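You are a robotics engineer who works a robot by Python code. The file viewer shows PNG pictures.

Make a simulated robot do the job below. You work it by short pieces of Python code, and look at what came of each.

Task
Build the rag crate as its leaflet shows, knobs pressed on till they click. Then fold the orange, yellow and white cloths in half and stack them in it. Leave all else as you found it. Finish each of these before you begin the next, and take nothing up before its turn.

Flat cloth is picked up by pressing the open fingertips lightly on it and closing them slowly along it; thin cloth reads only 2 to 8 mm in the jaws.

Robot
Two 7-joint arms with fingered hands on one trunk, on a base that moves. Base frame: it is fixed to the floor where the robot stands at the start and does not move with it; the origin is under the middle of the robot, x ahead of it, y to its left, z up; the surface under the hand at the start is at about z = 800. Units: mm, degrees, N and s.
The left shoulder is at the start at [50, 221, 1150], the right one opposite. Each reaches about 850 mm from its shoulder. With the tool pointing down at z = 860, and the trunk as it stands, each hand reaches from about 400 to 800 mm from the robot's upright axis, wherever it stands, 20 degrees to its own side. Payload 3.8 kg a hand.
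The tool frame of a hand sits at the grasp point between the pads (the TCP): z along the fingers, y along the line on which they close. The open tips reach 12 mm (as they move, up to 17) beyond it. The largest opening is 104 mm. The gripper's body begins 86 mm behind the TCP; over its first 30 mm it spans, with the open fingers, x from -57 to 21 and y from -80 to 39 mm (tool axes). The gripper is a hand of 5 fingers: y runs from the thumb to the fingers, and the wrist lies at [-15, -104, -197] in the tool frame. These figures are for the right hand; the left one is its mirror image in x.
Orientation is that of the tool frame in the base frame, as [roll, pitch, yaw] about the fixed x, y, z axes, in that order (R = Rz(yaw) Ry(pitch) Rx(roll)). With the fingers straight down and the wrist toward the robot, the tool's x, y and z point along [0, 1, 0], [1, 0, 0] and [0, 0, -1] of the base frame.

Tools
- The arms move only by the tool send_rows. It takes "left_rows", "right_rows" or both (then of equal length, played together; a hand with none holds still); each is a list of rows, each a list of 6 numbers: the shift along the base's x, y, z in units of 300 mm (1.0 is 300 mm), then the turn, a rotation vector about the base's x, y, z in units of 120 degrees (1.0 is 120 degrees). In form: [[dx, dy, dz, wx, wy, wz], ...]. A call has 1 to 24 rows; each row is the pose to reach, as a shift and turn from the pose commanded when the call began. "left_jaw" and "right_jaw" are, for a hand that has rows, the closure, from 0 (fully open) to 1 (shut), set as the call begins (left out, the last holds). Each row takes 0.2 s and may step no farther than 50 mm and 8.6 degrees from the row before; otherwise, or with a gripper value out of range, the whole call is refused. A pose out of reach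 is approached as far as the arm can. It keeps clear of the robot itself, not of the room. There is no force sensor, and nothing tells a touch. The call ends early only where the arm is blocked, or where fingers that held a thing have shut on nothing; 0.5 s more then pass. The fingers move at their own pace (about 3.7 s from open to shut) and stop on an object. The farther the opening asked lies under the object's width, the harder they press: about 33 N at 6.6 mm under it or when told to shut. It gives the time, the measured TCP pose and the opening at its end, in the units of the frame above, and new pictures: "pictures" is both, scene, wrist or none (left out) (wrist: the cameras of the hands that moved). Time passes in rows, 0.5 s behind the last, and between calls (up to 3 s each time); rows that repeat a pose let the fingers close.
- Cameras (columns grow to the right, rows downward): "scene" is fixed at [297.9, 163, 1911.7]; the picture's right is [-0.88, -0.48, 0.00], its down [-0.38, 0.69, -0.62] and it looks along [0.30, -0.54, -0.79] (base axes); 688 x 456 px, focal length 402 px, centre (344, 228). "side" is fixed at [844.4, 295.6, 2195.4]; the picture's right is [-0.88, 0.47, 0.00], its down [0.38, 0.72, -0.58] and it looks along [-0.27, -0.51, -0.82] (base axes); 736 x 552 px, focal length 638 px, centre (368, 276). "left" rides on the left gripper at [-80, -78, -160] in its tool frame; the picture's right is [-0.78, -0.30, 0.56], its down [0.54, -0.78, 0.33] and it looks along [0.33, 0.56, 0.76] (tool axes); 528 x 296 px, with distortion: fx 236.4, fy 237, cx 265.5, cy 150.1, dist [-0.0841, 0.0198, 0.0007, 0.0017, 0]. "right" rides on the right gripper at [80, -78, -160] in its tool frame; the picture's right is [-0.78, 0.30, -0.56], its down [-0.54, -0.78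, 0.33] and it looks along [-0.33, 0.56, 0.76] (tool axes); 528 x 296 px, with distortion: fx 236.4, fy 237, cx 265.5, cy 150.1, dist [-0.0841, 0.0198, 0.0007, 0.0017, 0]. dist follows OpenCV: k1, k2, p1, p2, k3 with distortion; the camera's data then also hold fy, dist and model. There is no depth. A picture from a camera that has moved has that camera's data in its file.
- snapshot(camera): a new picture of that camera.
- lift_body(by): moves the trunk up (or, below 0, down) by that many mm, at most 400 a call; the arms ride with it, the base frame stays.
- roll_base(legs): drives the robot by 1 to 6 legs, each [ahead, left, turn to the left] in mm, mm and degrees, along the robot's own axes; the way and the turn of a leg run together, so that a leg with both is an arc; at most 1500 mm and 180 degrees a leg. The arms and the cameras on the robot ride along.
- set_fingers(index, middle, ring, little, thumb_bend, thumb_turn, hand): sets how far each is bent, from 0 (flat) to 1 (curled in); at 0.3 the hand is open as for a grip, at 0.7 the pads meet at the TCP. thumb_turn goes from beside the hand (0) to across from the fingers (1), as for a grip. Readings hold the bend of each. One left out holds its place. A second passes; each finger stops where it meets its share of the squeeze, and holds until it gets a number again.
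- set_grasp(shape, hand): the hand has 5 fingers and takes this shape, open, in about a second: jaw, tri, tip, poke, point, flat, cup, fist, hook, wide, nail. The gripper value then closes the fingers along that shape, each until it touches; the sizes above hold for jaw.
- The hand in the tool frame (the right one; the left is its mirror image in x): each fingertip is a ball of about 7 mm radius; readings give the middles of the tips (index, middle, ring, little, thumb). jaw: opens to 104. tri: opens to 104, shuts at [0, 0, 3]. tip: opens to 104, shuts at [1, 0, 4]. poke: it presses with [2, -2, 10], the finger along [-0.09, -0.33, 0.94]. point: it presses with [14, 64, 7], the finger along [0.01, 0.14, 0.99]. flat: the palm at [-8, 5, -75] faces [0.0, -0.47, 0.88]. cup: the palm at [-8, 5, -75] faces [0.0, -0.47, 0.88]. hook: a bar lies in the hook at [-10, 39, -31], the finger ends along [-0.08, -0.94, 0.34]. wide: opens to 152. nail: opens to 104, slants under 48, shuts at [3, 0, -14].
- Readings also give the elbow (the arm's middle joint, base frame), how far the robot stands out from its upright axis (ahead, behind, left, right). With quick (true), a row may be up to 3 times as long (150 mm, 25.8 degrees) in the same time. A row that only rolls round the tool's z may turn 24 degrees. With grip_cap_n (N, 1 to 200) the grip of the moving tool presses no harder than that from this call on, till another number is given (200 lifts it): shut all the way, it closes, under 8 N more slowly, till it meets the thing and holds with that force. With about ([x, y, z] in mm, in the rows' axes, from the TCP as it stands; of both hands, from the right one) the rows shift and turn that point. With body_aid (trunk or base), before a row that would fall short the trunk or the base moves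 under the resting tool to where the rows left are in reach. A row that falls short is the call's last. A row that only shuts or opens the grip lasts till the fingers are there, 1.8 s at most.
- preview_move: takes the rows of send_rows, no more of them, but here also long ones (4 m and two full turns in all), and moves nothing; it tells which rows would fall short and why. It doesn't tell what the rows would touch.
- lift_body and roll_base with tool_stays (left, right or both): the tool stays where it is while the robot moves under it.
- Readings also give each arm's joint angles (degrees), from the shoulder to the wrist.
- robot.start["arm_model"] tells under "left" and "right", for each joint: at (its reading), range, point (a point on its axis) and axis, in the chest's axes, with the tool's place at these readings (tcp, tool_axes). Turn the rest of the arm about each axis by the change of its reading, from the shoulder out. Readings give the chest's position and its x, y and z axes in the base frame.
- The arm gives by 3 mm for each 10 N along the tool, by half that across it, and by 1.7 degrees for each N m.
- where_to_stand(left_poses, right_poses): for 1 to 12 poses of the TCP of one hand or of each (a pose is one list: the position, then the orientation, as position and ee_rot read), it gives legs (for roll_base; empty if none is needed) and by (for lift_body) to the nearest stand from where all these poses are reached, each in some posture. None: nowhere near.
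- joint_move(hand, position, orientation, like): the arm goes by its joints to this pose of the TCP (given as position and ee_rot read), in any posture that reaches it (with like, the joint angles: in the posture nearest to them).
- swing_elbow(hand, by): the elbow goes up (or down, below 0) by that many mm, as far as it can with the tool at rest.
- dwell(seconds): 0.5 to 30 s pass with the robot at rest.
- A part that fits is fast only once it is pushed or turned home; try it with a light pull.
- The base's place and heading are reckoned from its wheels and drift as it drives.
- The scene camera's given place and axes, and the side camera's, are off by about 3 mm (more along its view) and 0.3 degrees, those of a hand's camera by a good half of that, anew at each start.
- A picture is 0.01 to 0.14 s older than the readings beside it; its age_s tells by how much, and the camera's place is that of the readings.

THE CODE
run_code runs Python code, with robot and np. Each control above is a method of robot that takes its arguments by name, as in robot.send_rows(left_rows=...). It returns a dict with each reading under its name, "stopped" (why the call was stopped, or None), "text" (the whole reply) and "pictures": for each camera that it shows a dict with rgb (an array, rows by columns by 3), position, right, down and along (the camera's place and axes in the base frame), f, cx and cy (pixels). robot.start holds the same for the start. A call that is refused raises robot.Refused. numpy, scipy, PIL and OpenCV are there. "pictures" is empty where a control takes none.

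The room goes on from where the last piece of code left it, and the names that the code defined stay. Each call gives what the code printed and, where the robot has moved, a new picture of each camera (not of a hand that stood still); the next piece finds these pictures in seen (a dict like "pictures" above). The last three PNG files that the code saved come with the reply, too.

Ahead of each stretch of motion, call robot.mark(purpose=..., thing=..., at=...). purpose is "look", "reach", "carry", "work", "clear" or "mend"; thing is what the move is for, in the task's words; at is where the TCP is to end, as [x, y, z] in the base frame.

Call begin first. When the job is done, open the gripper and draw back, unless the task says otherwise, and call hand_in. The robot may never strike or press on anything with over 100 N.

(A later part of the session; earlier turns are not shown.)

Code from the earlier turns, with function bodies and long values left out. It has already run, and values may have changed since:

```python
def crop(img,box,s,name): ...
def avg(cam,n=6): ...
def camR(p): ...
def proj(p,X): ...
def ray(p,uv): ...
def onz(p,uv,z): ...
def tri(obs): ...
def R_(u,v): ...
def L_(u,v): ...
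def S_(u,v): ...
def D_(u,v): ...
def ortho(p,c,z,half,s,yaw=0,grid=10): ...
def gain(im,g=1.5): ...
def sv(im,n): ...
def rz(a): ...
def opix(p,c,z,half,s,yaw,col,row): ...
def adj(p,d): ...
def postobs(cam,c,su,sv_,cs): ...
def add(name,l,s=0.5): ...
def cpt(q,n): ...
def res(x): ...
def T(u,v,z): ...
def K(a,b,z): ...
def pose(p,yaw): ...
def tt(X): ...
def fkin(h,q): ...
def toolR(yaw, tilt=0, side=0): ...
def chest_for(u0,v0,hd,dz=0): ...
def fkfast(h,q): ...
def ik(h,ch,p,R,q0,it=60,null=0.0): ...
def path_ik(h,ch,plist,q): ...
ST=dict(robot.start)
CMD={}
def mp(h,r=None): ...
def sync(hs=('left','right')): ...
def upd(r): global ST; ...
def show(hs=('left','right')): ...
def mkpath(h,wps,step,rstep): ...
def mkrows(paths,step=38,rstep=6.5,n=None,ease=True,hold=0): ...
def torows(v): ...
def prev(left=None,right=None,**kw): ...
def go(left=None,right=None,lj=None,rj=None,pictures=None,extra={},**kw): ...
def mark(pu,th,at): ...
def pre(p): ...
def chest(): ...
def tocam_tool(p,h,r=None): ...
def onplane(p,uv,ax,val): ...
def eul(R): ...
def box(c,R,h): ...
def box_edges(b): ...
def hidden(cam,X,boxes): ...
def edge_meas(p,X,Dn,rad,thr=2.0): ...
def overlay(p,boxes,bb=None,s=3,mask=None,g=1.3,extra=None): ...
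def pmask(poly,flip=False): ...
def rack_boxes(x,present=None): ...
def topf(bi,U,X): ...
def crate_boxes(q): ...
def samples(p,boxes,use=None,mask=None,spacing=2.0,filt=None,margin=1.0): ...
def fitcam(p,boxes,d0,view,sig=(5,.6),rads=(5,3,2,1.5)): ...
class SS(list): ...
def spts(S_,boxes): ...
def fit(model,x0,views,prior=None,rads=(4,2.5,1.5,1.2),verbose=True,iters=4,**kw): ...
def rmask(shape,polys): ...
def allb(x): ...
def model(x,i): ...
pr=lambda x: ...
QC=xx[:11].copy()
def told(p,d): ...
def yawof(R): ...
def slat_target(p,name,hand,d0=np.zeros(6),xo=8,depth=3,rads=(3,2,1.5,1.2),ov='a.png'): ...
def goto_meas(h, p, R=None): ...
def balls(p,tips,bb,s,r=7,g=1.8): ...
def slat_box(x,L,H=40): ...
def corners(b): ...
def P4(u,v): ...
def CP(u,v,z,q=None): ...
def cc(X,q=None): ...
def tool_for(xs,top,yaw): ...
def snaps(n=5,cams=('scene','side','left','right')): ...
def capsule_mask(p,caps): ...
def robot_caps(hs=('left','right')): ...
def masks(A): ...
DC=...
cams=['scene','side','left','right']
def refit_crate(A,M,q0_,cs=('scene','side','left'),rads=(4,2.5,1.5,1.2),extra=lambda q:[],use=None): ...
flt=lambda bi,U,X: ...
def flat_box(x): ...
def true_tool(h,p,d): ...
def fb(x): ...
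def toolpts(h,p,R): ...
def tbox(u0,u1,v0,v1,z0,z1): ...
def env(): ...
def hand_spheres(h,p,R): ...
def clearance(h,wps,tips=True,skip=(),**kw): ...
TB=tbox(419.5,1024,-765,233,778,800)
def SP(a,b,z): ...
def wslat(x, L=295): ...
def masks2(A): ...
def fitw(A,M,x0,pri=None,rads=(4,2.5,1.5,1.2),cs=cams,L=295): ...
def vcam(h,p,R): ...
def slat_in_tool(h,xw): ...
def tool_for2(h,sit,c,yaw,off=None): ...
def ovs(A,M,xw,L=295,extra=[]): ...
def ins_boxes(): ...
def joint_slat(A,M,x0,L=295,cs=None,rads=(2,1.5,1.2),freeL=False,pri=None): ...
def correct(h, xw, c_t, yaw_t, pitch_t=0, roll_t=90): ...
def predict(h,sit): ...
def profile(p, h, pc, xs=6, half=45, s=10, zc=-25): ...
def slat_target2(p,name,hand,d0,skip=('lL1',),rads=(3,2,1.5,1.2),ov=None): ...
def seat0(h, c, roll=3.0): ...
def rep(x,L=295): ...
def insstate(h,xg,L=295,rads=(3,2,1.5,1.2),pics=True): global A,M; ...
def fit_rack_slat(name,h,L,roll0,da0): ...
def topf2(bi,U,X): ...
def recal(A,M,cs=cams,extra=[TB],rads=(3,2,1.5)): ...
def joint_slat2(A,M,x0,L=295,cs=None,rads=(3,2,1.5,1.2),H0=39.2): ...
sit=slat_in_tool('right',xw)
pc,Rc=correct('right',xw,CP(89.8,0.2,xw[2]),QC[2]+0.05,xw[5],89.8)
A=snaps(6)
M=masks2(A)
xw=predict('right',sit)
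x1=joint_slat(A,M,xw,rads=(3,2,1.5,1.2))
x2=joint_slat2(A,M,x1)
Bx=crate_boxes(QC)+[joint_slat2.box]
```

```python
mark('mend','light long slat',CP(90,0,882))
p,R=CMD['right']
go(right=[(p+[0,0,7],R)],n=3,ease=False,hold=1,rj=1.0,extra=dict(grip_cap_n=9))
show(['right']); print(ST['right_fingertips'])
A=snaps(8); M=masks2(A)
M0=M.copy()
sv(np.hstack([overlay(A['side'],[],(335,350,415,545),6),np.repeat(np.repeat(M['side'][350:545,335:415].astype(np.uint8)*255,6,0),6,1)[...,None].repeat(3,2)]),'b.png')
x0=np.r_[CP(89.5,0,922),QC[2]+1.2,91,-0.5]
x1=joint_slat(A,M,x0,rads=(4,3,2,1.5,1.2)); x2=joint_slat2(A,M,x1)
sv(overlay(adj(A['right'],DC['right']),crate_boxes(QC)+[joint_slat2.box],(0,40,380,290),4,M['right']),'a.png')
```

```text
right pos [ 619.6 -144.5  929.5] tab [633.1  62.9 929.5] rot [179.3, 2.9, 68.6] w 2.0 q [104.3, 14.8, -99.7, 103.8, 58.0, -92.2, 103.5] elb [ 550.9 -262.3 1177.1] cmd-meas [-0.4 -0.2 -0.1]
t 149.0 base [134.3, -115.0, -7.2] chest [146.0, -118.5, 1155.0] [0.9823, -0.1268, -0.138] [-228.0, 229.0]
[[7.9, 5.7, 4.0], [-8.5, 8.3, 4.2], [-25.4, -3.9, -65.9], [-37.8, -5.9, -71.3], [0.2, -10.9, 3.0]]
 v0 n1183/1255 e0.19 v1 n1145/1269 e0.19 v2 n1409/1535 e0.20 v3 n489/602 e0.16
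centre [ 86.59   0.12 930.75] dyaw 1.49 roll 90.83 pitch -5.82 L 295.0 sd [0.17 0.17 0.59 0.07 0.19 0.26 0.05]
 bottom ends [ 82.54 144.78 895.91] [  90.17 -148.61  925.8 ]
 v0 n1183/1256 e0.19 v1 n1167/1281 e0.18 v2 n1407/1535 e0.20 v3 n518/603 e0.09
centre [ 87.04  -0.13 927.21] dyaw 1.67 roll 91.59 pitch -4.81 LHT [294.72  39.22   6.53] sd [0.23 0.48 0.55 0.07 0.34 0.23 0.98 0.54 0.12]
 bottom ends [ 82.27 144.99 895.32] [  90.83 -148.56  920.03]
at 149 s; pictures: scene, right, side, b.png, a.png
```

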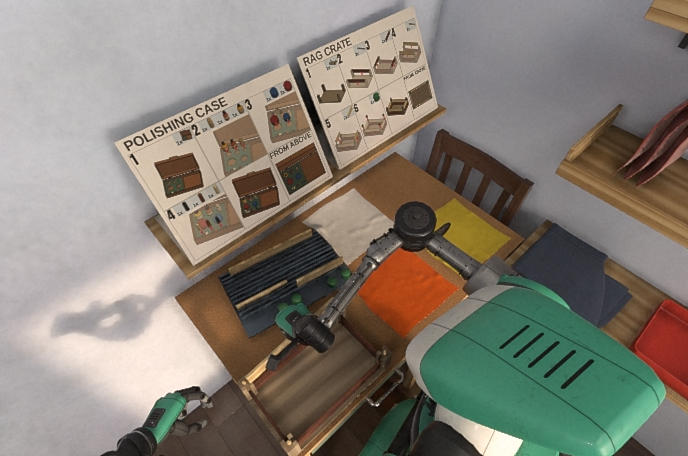

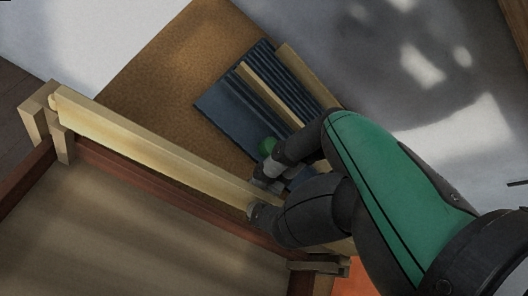

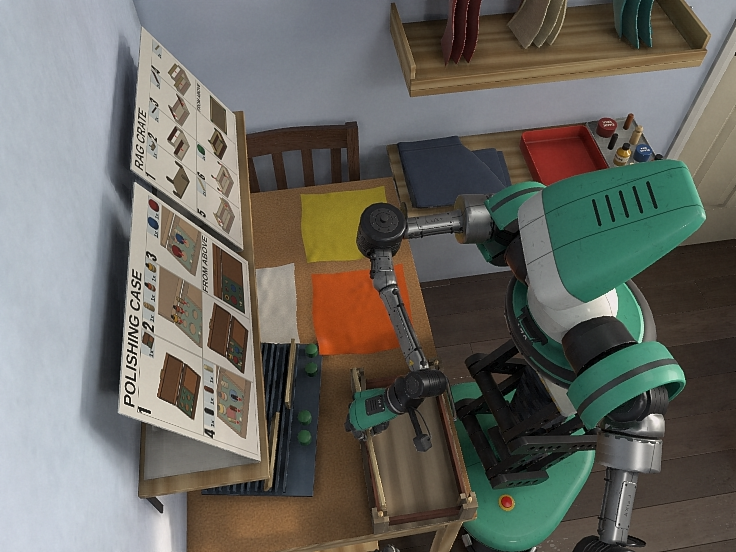

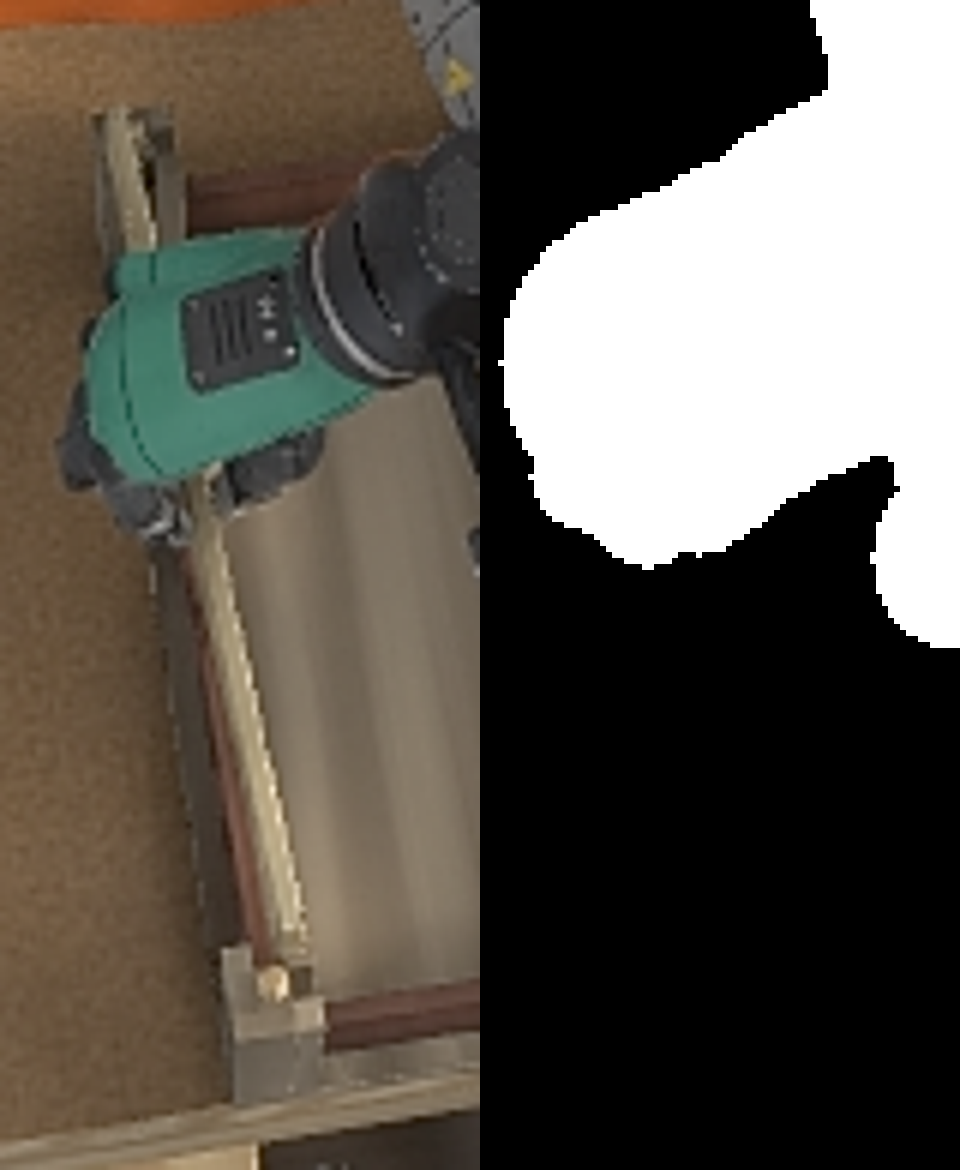

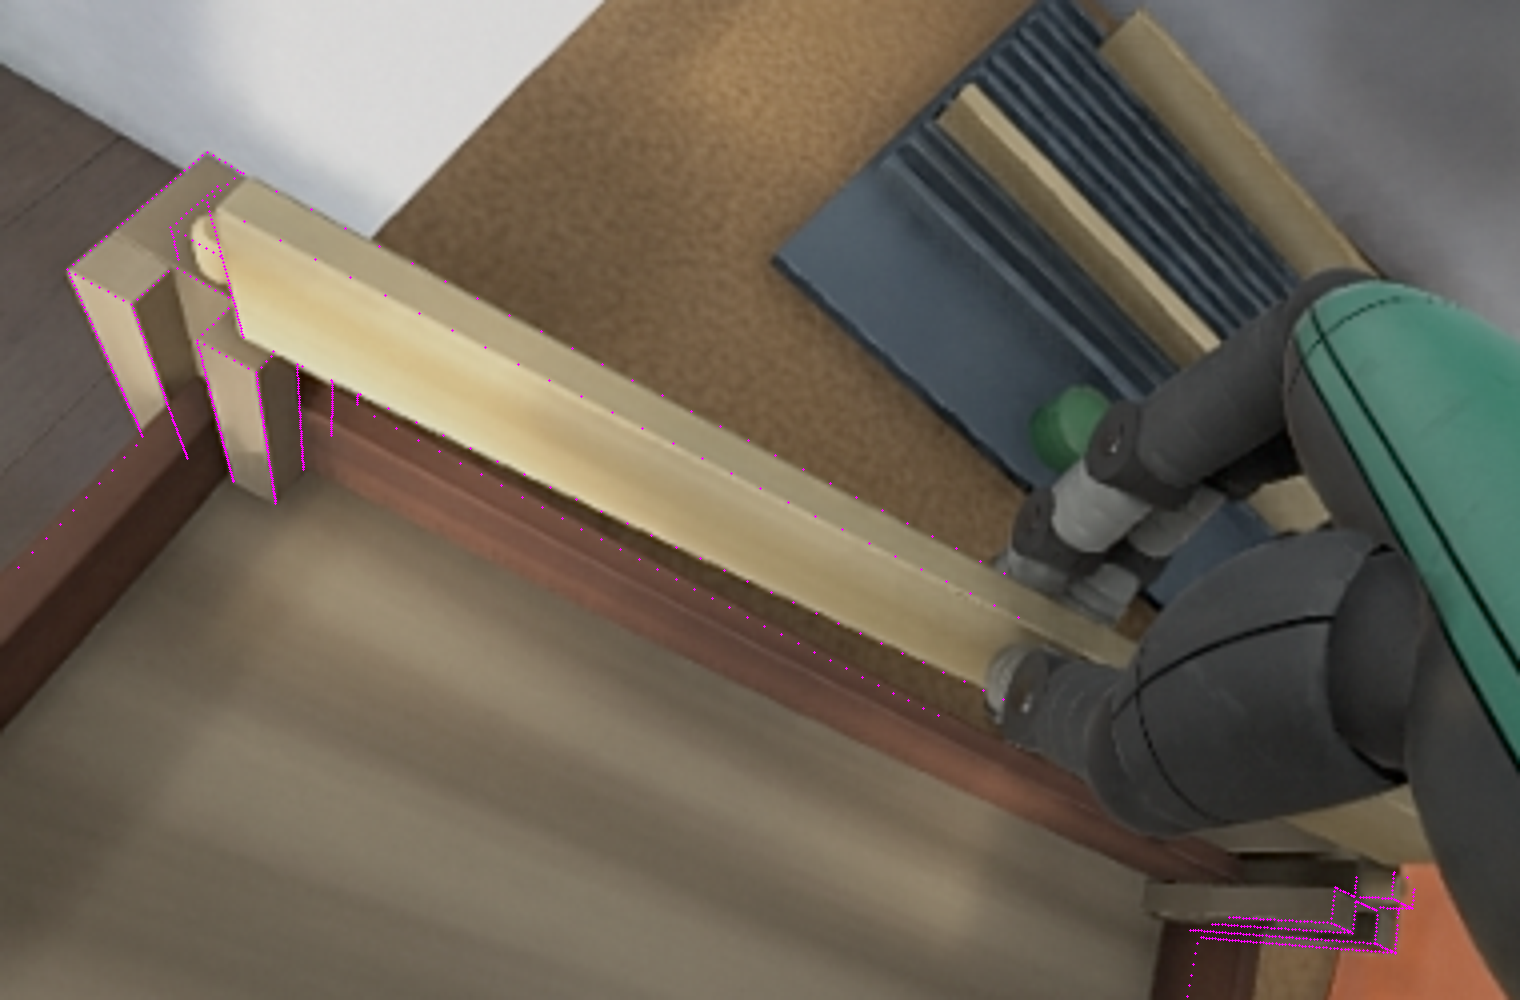

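```python
def tied(h,A,M,sitc,yaws=(-3,-1.5,0,1.5,3),yaw0=0,L=295,pit0=-1.5,sd=(1,0.5,1.0)):
    tt_,RR=true_tool(h,A[h],DC[h]); c0=tt_+RR@sitc; out=[]
    def sl(x):
        c,R,hh=wslat(x[:6],L); return box(c,R,[19.7,hh[1],3.6])
    for dy in yaws:
        x0=np.r_[c0,QC[2]+yaw0+dy,90.5,pit0]
        pr=lambda x:np.r_[(RR.T@(x[:3]-c0))/np.array(sd)*3,(x[4]-90)/3]
        x=fit(lambda x,i:(adj(A[cams[i]],DC[cams[i]]),crate_boxes(QC)+[sl(x)]+ins_boxes()+[TB]),x0,[dict(use=[21],mask=M[c]) for c in cams],pr,rads=(4,3,2,1.5,1.2),spacing=1.5); rep(x,L); out.append(x)
    tied.sl=sl; return out
o=tied('right',A,M,np.array([1.2,-3.8,8.3]),yaws=(2,3,4))
xw=o[1]; Bx=crate_boxes(QC)+[tied.sl(xw)]
sv(overlay(adj(A['right'],DC['right']),Bx,(0,40,380,290),4,M['right']),'a.png')
sv(np.hstack([overlay(adj(A['side'],DC['side']),[tied.sl(xw)],(335,350,415,545),6,M['side']),overlay(adj(A['left'],DC['left']),[tied.sl(xw)],(285,0,395,195),6,M['left'])]),'b.png')
```

```text
v0 n83/83 e0.18 v1 n183/189 e0.46 v2 n133/133 e0.21 v3 n114/120 e0.31
  centre [ 90.87  -0.79 920.03] dyaw 3.11 roll 91.70 pitch -2.23 bottom ends [ 82.31 145.58 894.32] [  98.32 -148.76  905.78]
 v0 n82/82 e0.18 v1 n183/189 e0.45 v2 n132/132 e0.22 v3 n113/119 e0.31
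  centre [ 90.87  -0.77 920.04] dyaw 3.12 roll 91.72 pitch -2.24 bottom ends [ 82.3  145.58 894.3 ] [  98.34 -148.76  905.83]
 v0 n82/82 e0.18 v1 n183/189 e0.45 v2 n132/132 e0.21 v3 n113/119 e0.31
  centre [ 90.87  -0.77 920.03] dyaw 3.12 roll 91.71 pitch -2.25 bottom ends [ 82.3  145.58 894.26] [  98.33 -148.76  905.86]
at 149 s; pictures: a.png, b.png
```

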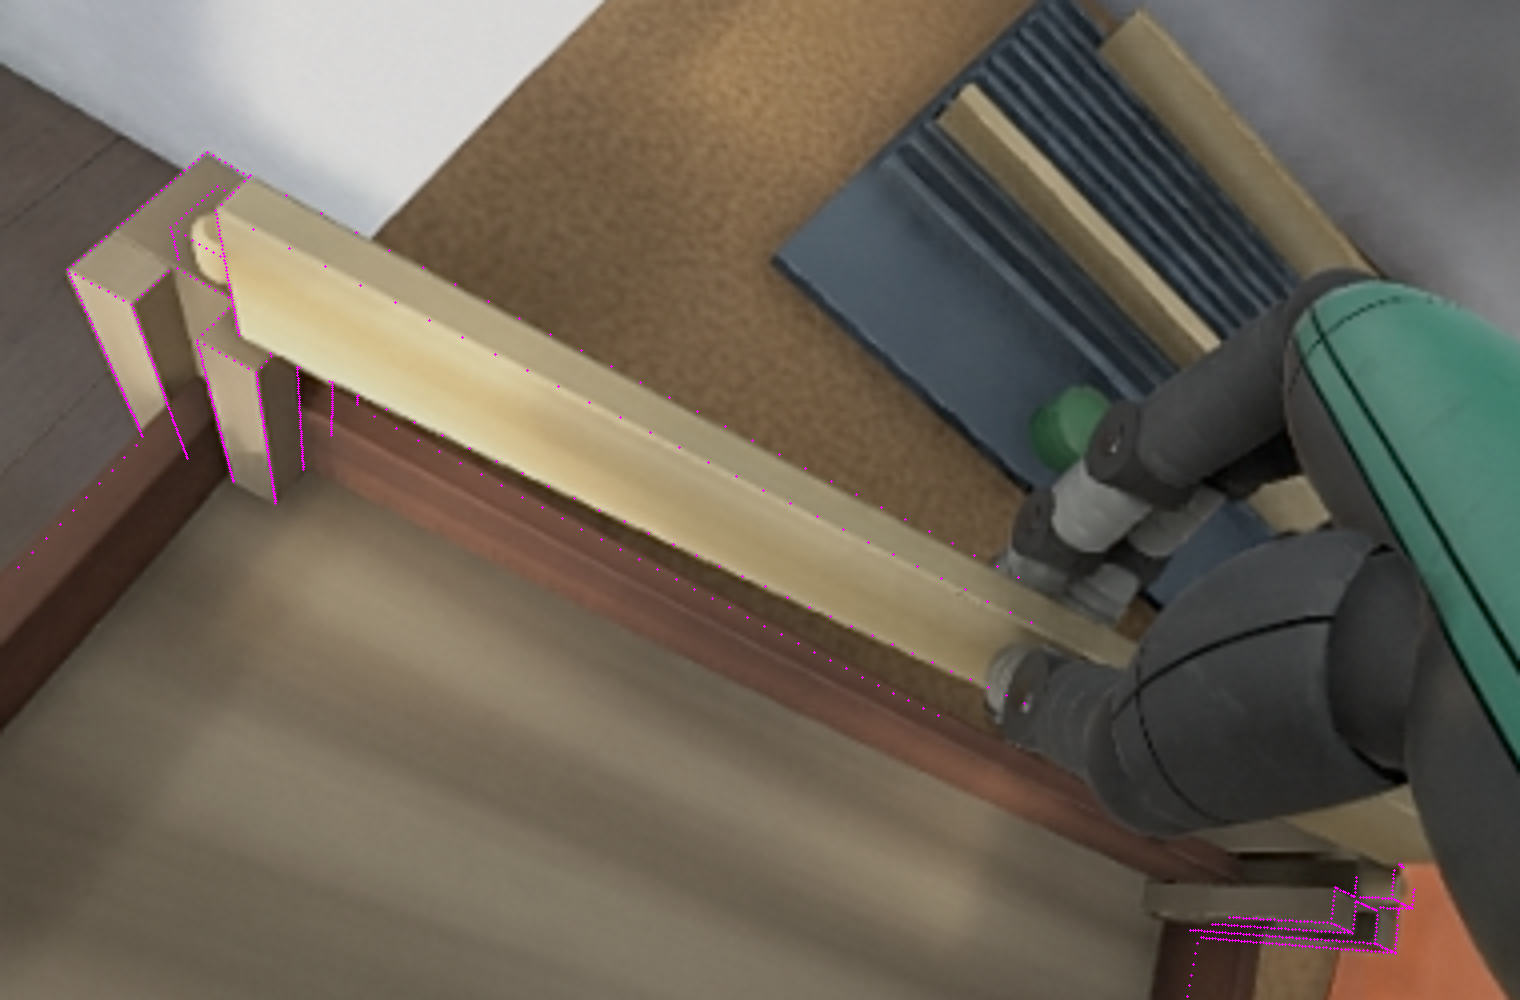

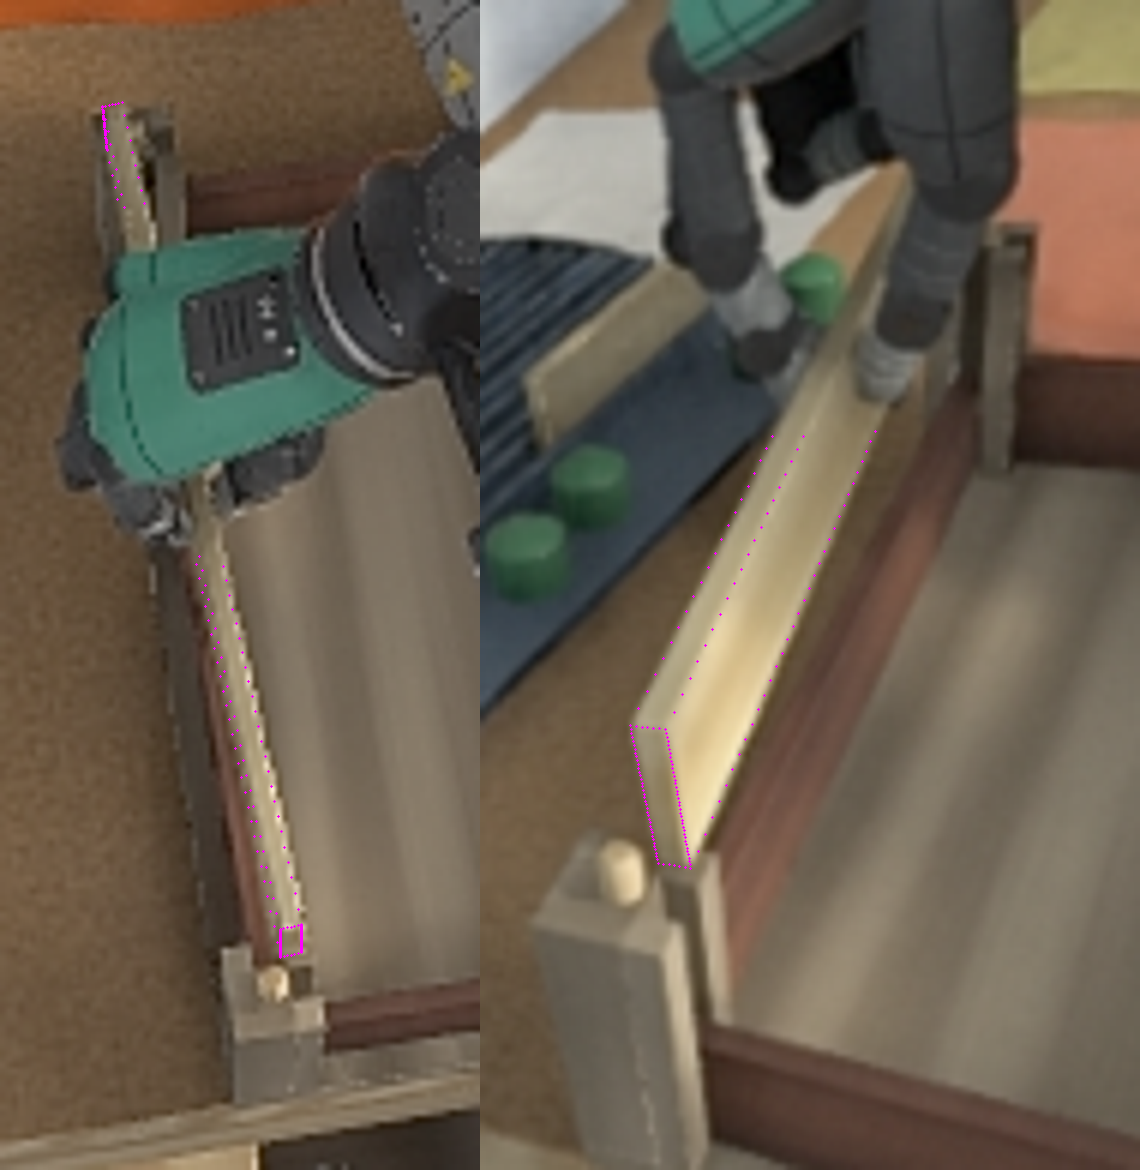

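```python
xw=o[1].copy(); xw[3]-=0.15; xw[:3]-=rz(QC[2])@[0.4,0,0]
pc,Rc=correct('right',xw,CP(90,0.1,xw[2]-2.5),QC[2]-0.3,xw[5],90.3)
go(right=[(pc,Rc)],n=7,ease=False)
show(['right']); print(ST['right_fingertips'])
A=snaps(6); M=masks2(A); recal(A,M,('right',),extra=[TB]+ins_boxes()+[wslat(np.r_[CP(90,0,917),QC[2],90,-2])])
o=tied('right',A,M,np.array([1.2,-3.8,8.3]),yaws=(-1,0.5,2),pit0=-2.5)
xw=o[1]; Bx=crate_boxes(QC)+[tied.sl(xw)]
sv(overlay(adj(A['right'],DC['right']),Bx,(0,40,380,290),4,M['right']),'a.png')
sv(np.hstack([overlay(adj(A['side'],DC['side']),[tied.sl(xw)],(335,350,415,545),6,M['side']),overlay(adj(A['left'],DC['left']),[tied.sl(xw)],(285,0,395,195),6,M['left'])]),'b.png')
```

```text
right pos [ 618.7 -143.5  927.4] tab [631.9  63.5 927.4] rot [178.1, 2.7, 65.3] w 2.8 q [103.9, 13.4, -100.0, 103.2, 57.3, -94.5, 107.1] elb [ 550.3 -254.2 1174.9] cmd-meas [-0.  -0.3 -0.4]
t 150.8 base [134.3, -115.0, -7.2] chest [146.0, -118.5, 1155.0] [0.9823, -0.1268, -0.1379] [-228.0, 229.0]
[[8.6, 6.4, 3.6], [-8.5, 8.3, 4.2], [-25.4, -3.9, -65.9], [-37.8, -5.9, -71.3], [0.2, -10.9, 3.0]]
 v0 n396/446 e0.13
   right [-2.1  0.  -1.4 -0.2 -0.5  0.4]
 v0 n83/84 e0.05 v1 n179/186 e0.45 v2 n121/121 e0.19 v3 n115/119 e0.19
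  centre [ 90.22   0.48 918.07] dyaw -0.52 roll 89.88 pitch -0.65 bottom ends [ 91.61 147.74 896.4 ] [  88.92 -147.23  899.75]
 v0 n83/84 e0.07 v1 n179/186 e0.45 v2 n121/121 e0.20 v3 n115/119 e0.19
  centre [ 90.22   0.48 918.07] dyaw -0.52 roll 89.87 pitch -0.64 bottom ends [ 91.61 147.74 896.42] [  88.92 -147.23  899.73]
 v0 n77/83 e0.40 v1 n144/189 e0.50 v2 n89/129 e0.42 v3 n42/119 e0.45
  centre [ 90.67   0.33 918.3 ] dyaw 2.14 roll 87.54 pitch -0.88 bottom ends [ 86.03 147.44 896.06] [  97.04 -147.32  900.57]
at 151 s; pictures: scene, right, side, a.png, b.png
```

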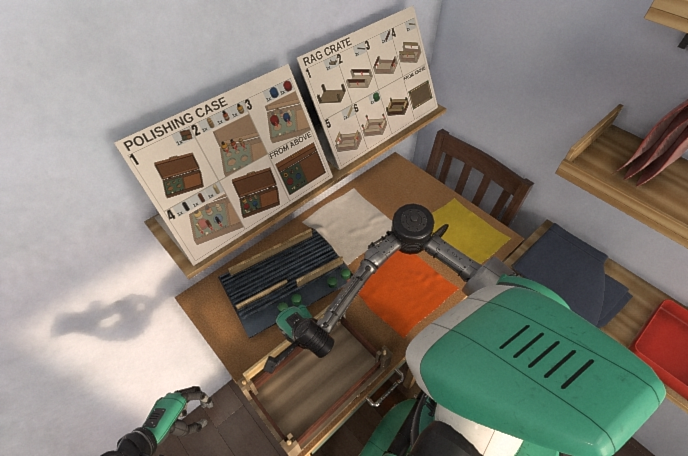

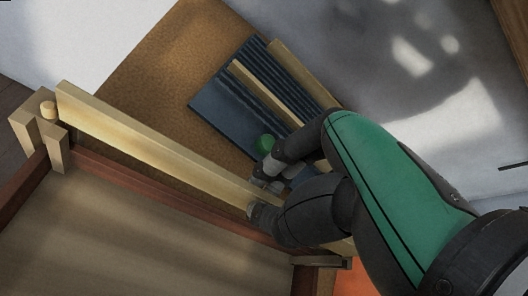

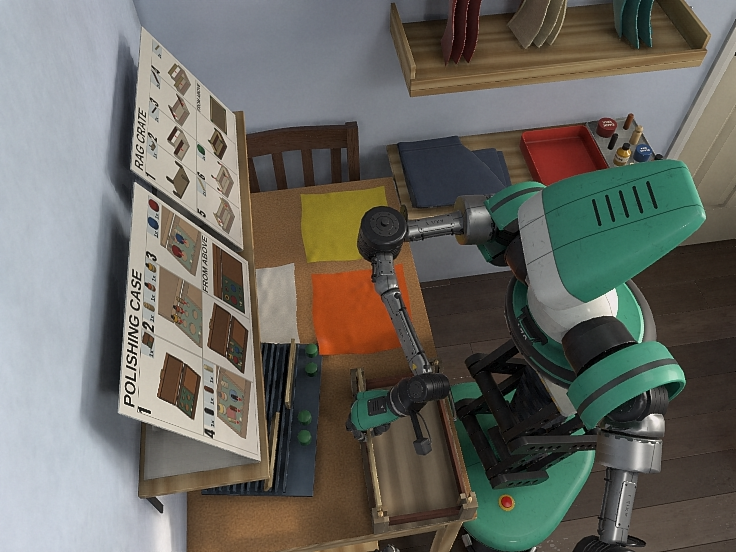

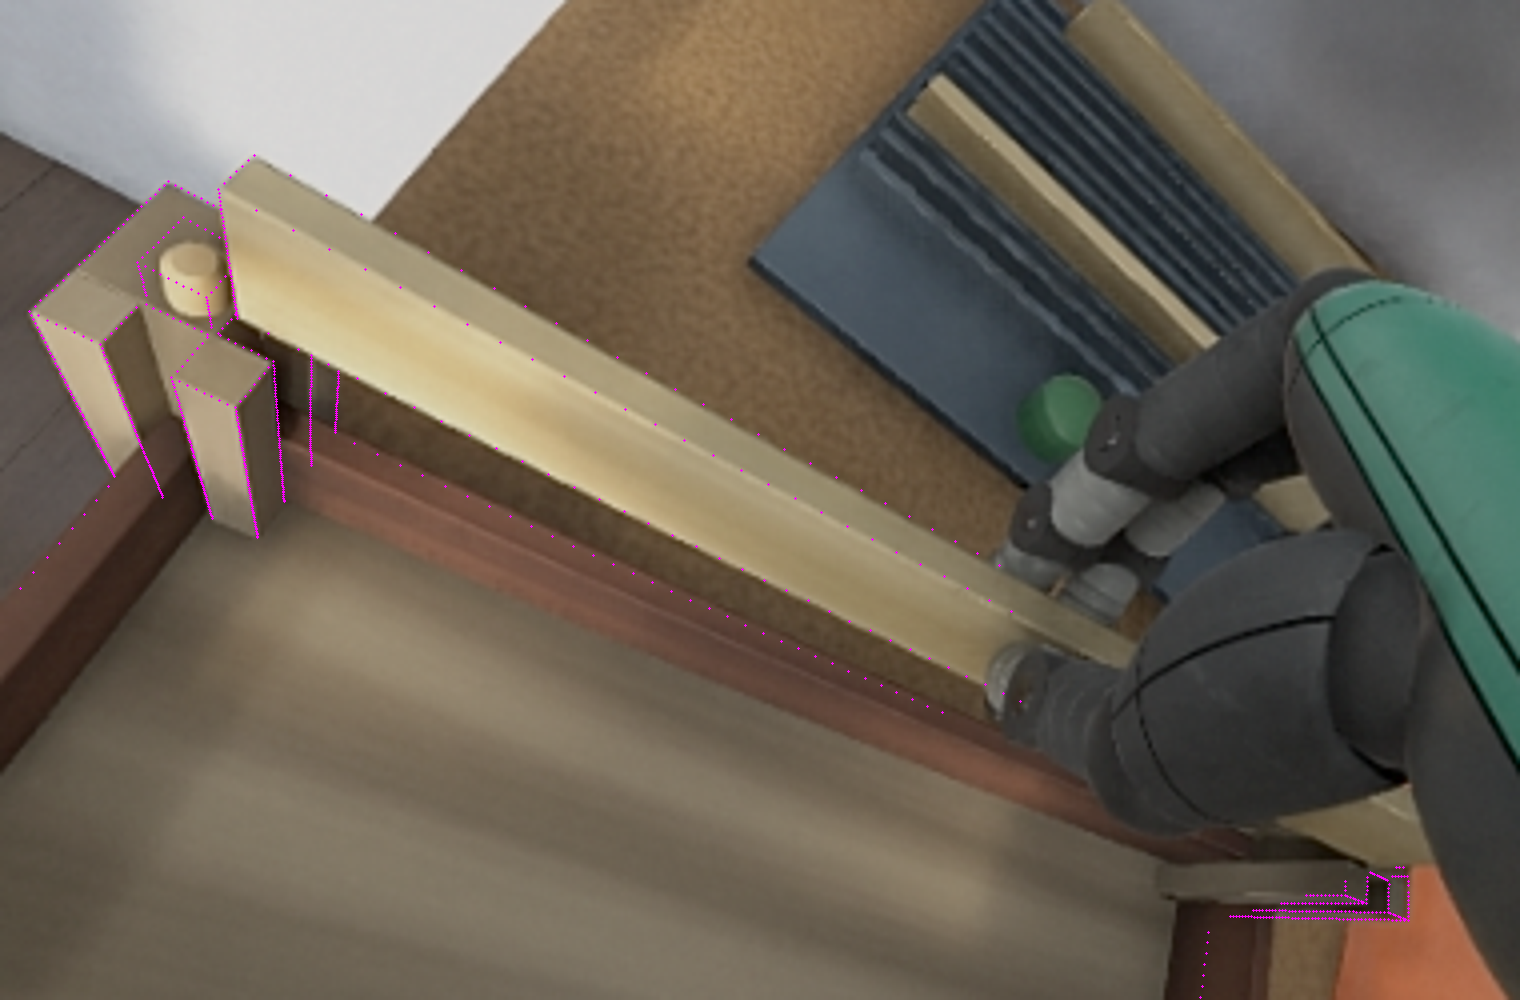

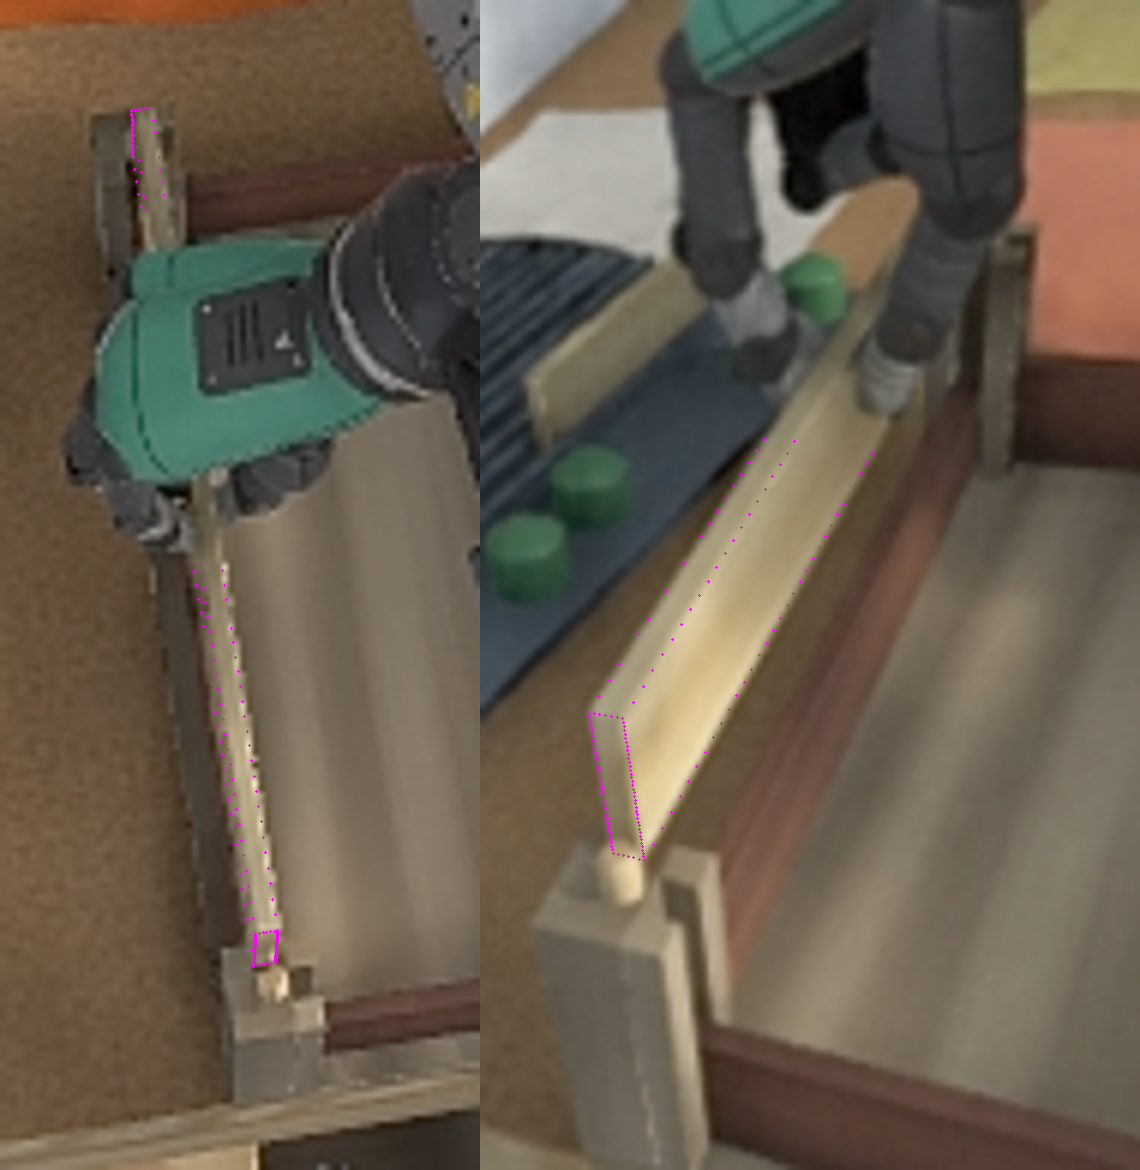

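```python
xw=o[1].copy()
pc,Rc=correct('right',xw,CP(89.9,0,xw[2]),QC[2],xw[5],90)
pc2,Rc2=correct('right',xw,CP(89.9,0,xw[2]-3.5),QC[2],xw[5]-1.3,90)
go(right=[(pc,Rc),(pc2,Rc2)],n=3,ease=False)
show(['right']); print(ST['right_fingertips'])
A=snaps(6); M=masks2(A); recal(A,M,('right',),extra=[TB]+ins_boxes()+[wslat(np.r_[CP(90,0,914),QC[2],90,-2])])
o=tied('right',A,M,np.array([1.2,-3.8,8.3]),yaws=(-1,0.2,1.5),pit0=-1.8)
xw=o[1]; Bx=crate_boxes(QC)+[tied.sl(xw)]
sv(overlay(adj(A['right'],DC['right']),Bx,(0,40,380,290),4,M['right']),'a.png')
sv(np.hstack([overlay(adj(A['side'],DC['side']),[tied.sl(xw)],(335,350,415,545),6,M['side']),overlay(adj(A['left'],DC['left']),[tied.sl(xw)],(285,0,395,195),6,M['left'])]),'b.png')
```

```text
right pos [ 618.8 -144.1  923.8] tab [632.2  63.  923.8] rot [178.0, 3.8, 65.8] w 2.8 q [103.7, 12.8, -100.4, 102.7, 57.2, -94.7, 106.3] elb [ 550.7 -252.1 1174. ] cmd-meas [-0.5  0.1 -0.3]
t 151.9 base [134.3, -115.0, -7.2] chest [146.0, -118.5, 1155.0] [0.9823, -0.1268, -0.138] [-228.0, 229.0]
[[8.6, 6.4, 3.6], [-8.5, 8.3, 4.2], [-25.4, -3.9, -65.9], [-37.8, -5.9, -71.3], [0.2, -10.9, 3.0]]
 v0 n415/450 e0.12
   right [-2.   0.1 -1.5 -0.2 -0.5  0.4]
 v0 n82/82 e0.17 v1 n180/185 e0.55 v2 n113/113 e0.19 v3 n113/119 e0.27
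  centre [ 90.49  -0.23 914.25] dyaw -0.07 roll 89.86 pitch -1.80 bottom ends [ 90.72 146.57 889.62] [  90.35 -148.29  898.89]
 v0 n82/82 e0.17 v1 n180/185 e0.55 v2 n113/113 e0.20 v3 n113/119 e0.28
  centre [ 90.49  -0.23 914.24] dyaw -0.07 roll 89.85 pitch -1.80 bottom ends [ 90.72 146.57 889.62] [  90.36 -148.29  898.89]
 v0 n82/82 e0.17 v1 n180/185 e0.55 v2 n113/113 e0.20 v3 n113/119 e0.29
  centre [ 90.49  -0.23 914.25] dyaw -0.07 roll 89.85 pitch -1.81 bottom ends [ 90.73 146.57 889.61] [  90.36 -148.29  898.9 ]
at 152 s; pictures: scene, right, side, a.png, b.png
```

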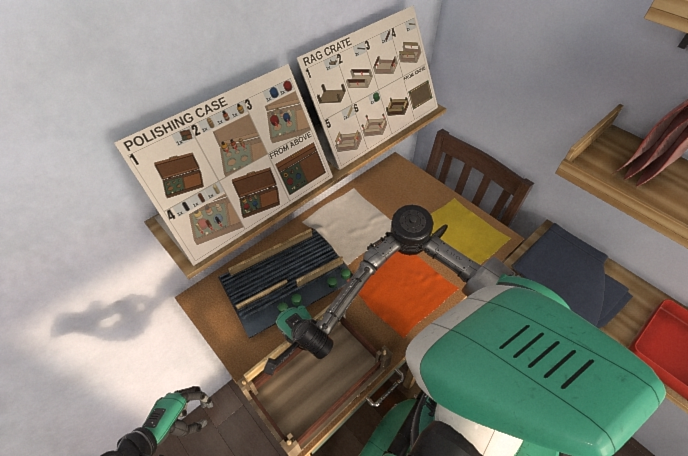

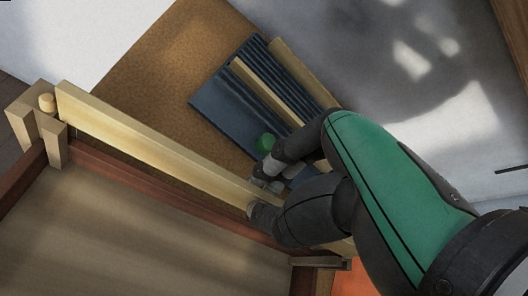

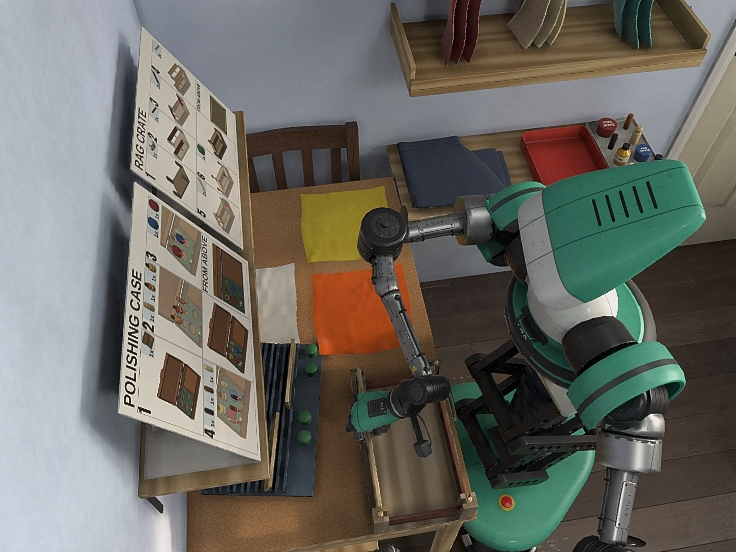

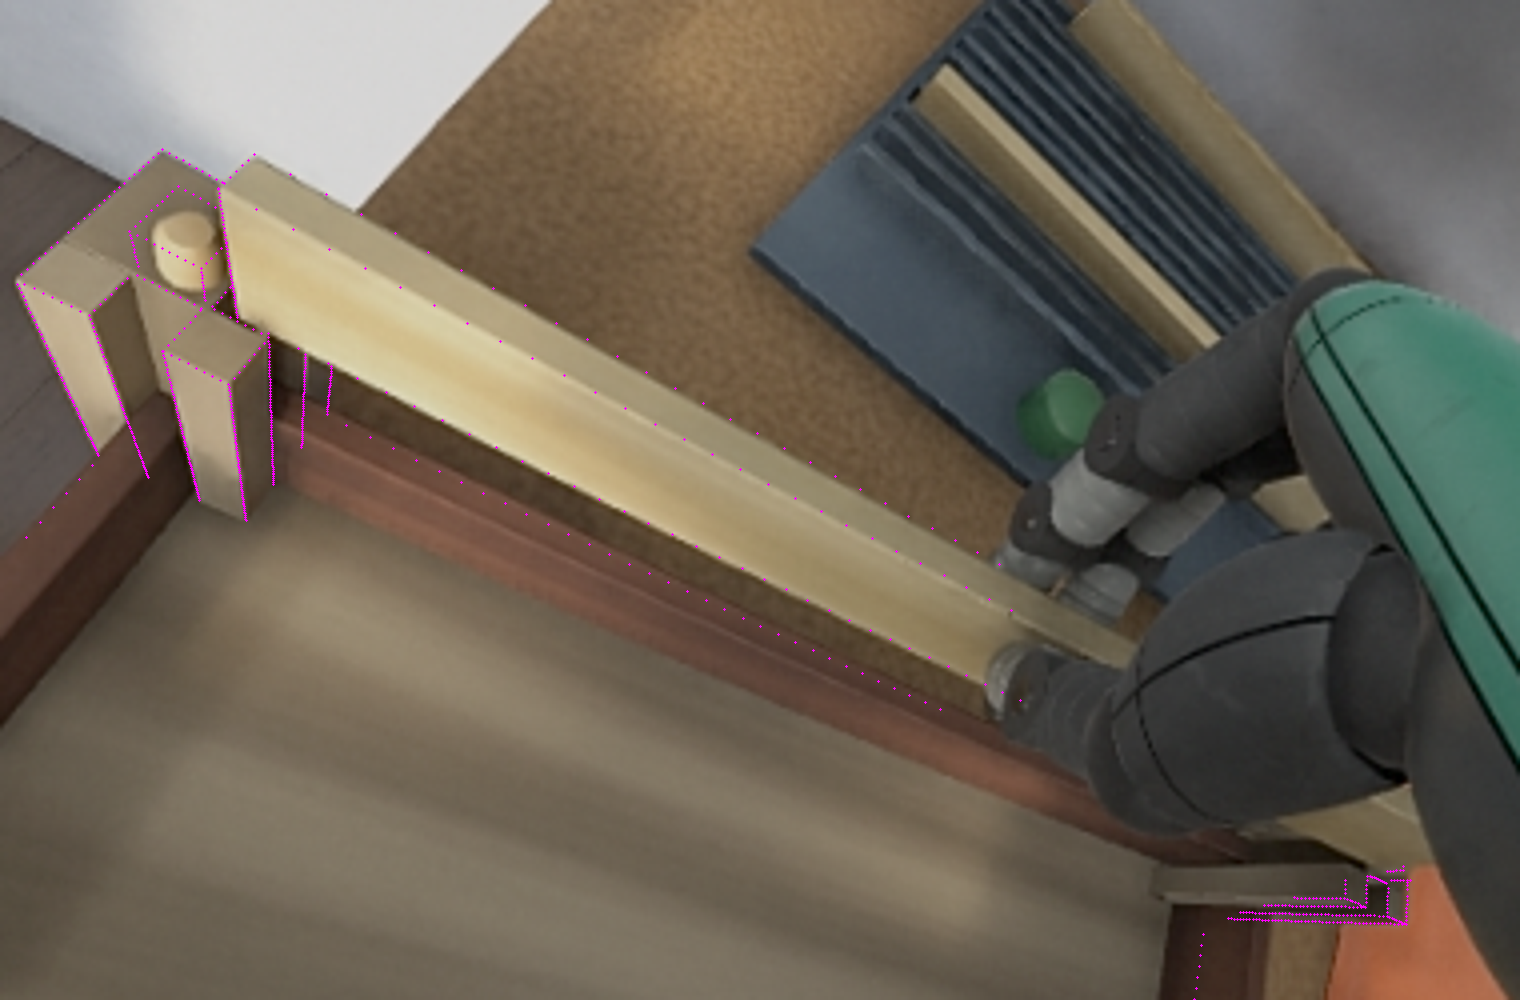

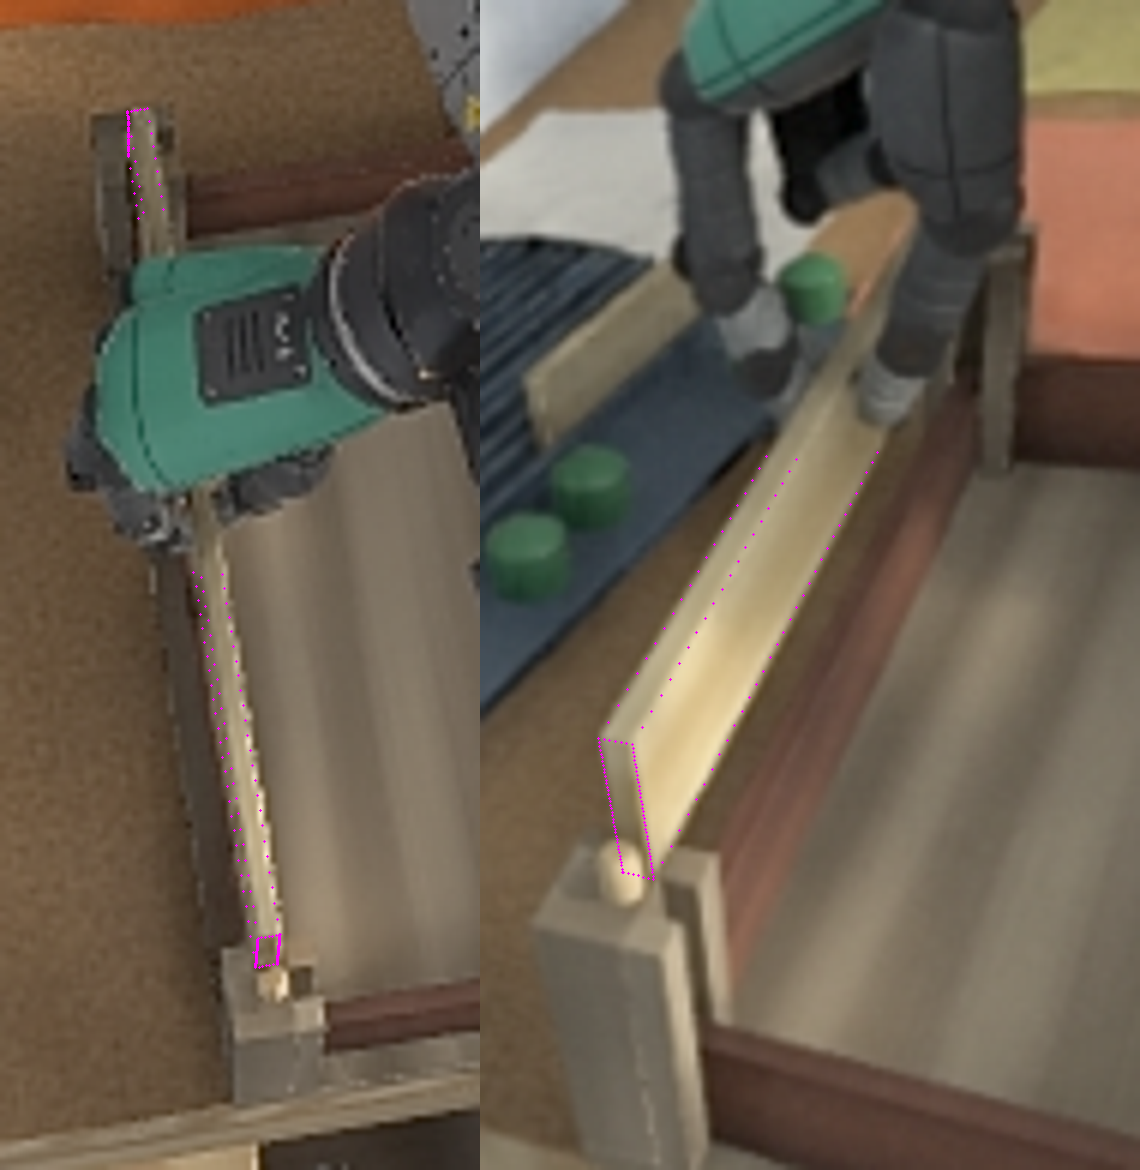

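```python
xw=o[1].copy()
pc,Rc=correct('right',xw,CP(90.4,0.45,xw[2]-0.7),QC[2],xw[5]+0.2,90)
pc2,Rc2=correct('right',xw,CP(90.4,0.2,xw[2]-9.5),QC[2],-0.2,90)
go(right=[(pc,Rc),(pc2,Rc2)],n=5,ease=False)
show(['right']); print(ST['right_fingertips'])
A=snaps(6); M=masks2(A); recal(A,M,('right',),extra=[TB]+ins_boxes()+[wslat(np.r_[CP(90,0,905),QC[2],90,0])])
o=tied('right',A,M,np.array([1.2,-3.8,8.3]),yaws=(-1,0,1),pit0=-0.5)
xw=o[1]; Bx=crate_boxes(QC)+[tied.sl(xw)]
sv(overlay(adj(A['right'],DC['right']),Bx,(0,40,380,290),4,M['right']),'a.png')
sv(overlay(A['right'],[],(280,220,380,290),10,g=2),'b.png')
```

```text
right pos [ 618.7 -143.3  913.9] tab [631.9  63.7 913.9] rot [178.2, 2.4, 65.8] w 2.8 q [102.5, 13.4, -100.9, 103.2, 55.7, -93.4, 107.5] elb [ 550.7 -255.1 1167.9] cmd-meas [-0.4 -0.5  0. ]
t 153.1 base [134.3, -115.0, -7.2] chest [146.0, -118.7, 1155.0] [0.9823, -0.1267, -0.138] [-228.0, 229.0]
[[8.6, 6.4, 3.6], [-8.5, 8.3, 4.2], [-25.4, -3.9, -65.9], [-37.8, -5.9, -71.3], [0.2, -10.9, 3.0]]
 v0 n422/450 e0.13
   right [-1.8  0.4 -1.5 -0.3 -0.5  0.3]
 v0 n78/78 e0.08 v1 n157/164 e0.45 v2 n100/100 e0.21 v3 n108/113 e0.22
  centre [ 90.13   0.79 904.51] dyaw 0.03 roll 90.05 pitch -0.26 bottom ends [ 90.05 148.2  883.85] [  90.18 -146.8   885.17]
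 v0 n78/78 e0.08 v1 n157/164 e0.45 v2 n100/100 e0.20 v3 n108/113 e0.22
  centre [ 90.13   0.79 904.51] dyaw 0.02 roll 90.06 pitch -0.25 bottom ends [ 90.04 148.2  883.85] [  90.17 -146.8   885.16]
 v0 n78/78 e0.07 v1 n157/164 e0.45 v2 n100/100 e0.21 v3 n108/113 e0.22
  centre [ 90.13   0.79 904.51] dyaw 0.03 roll 90.05 pitch -0.26 bottom ends [ 90.04 148.2  883.85] [  90.19 -146.8   885.17]
at 153 s; pictures: scene, right, side, a.png, b.png
```

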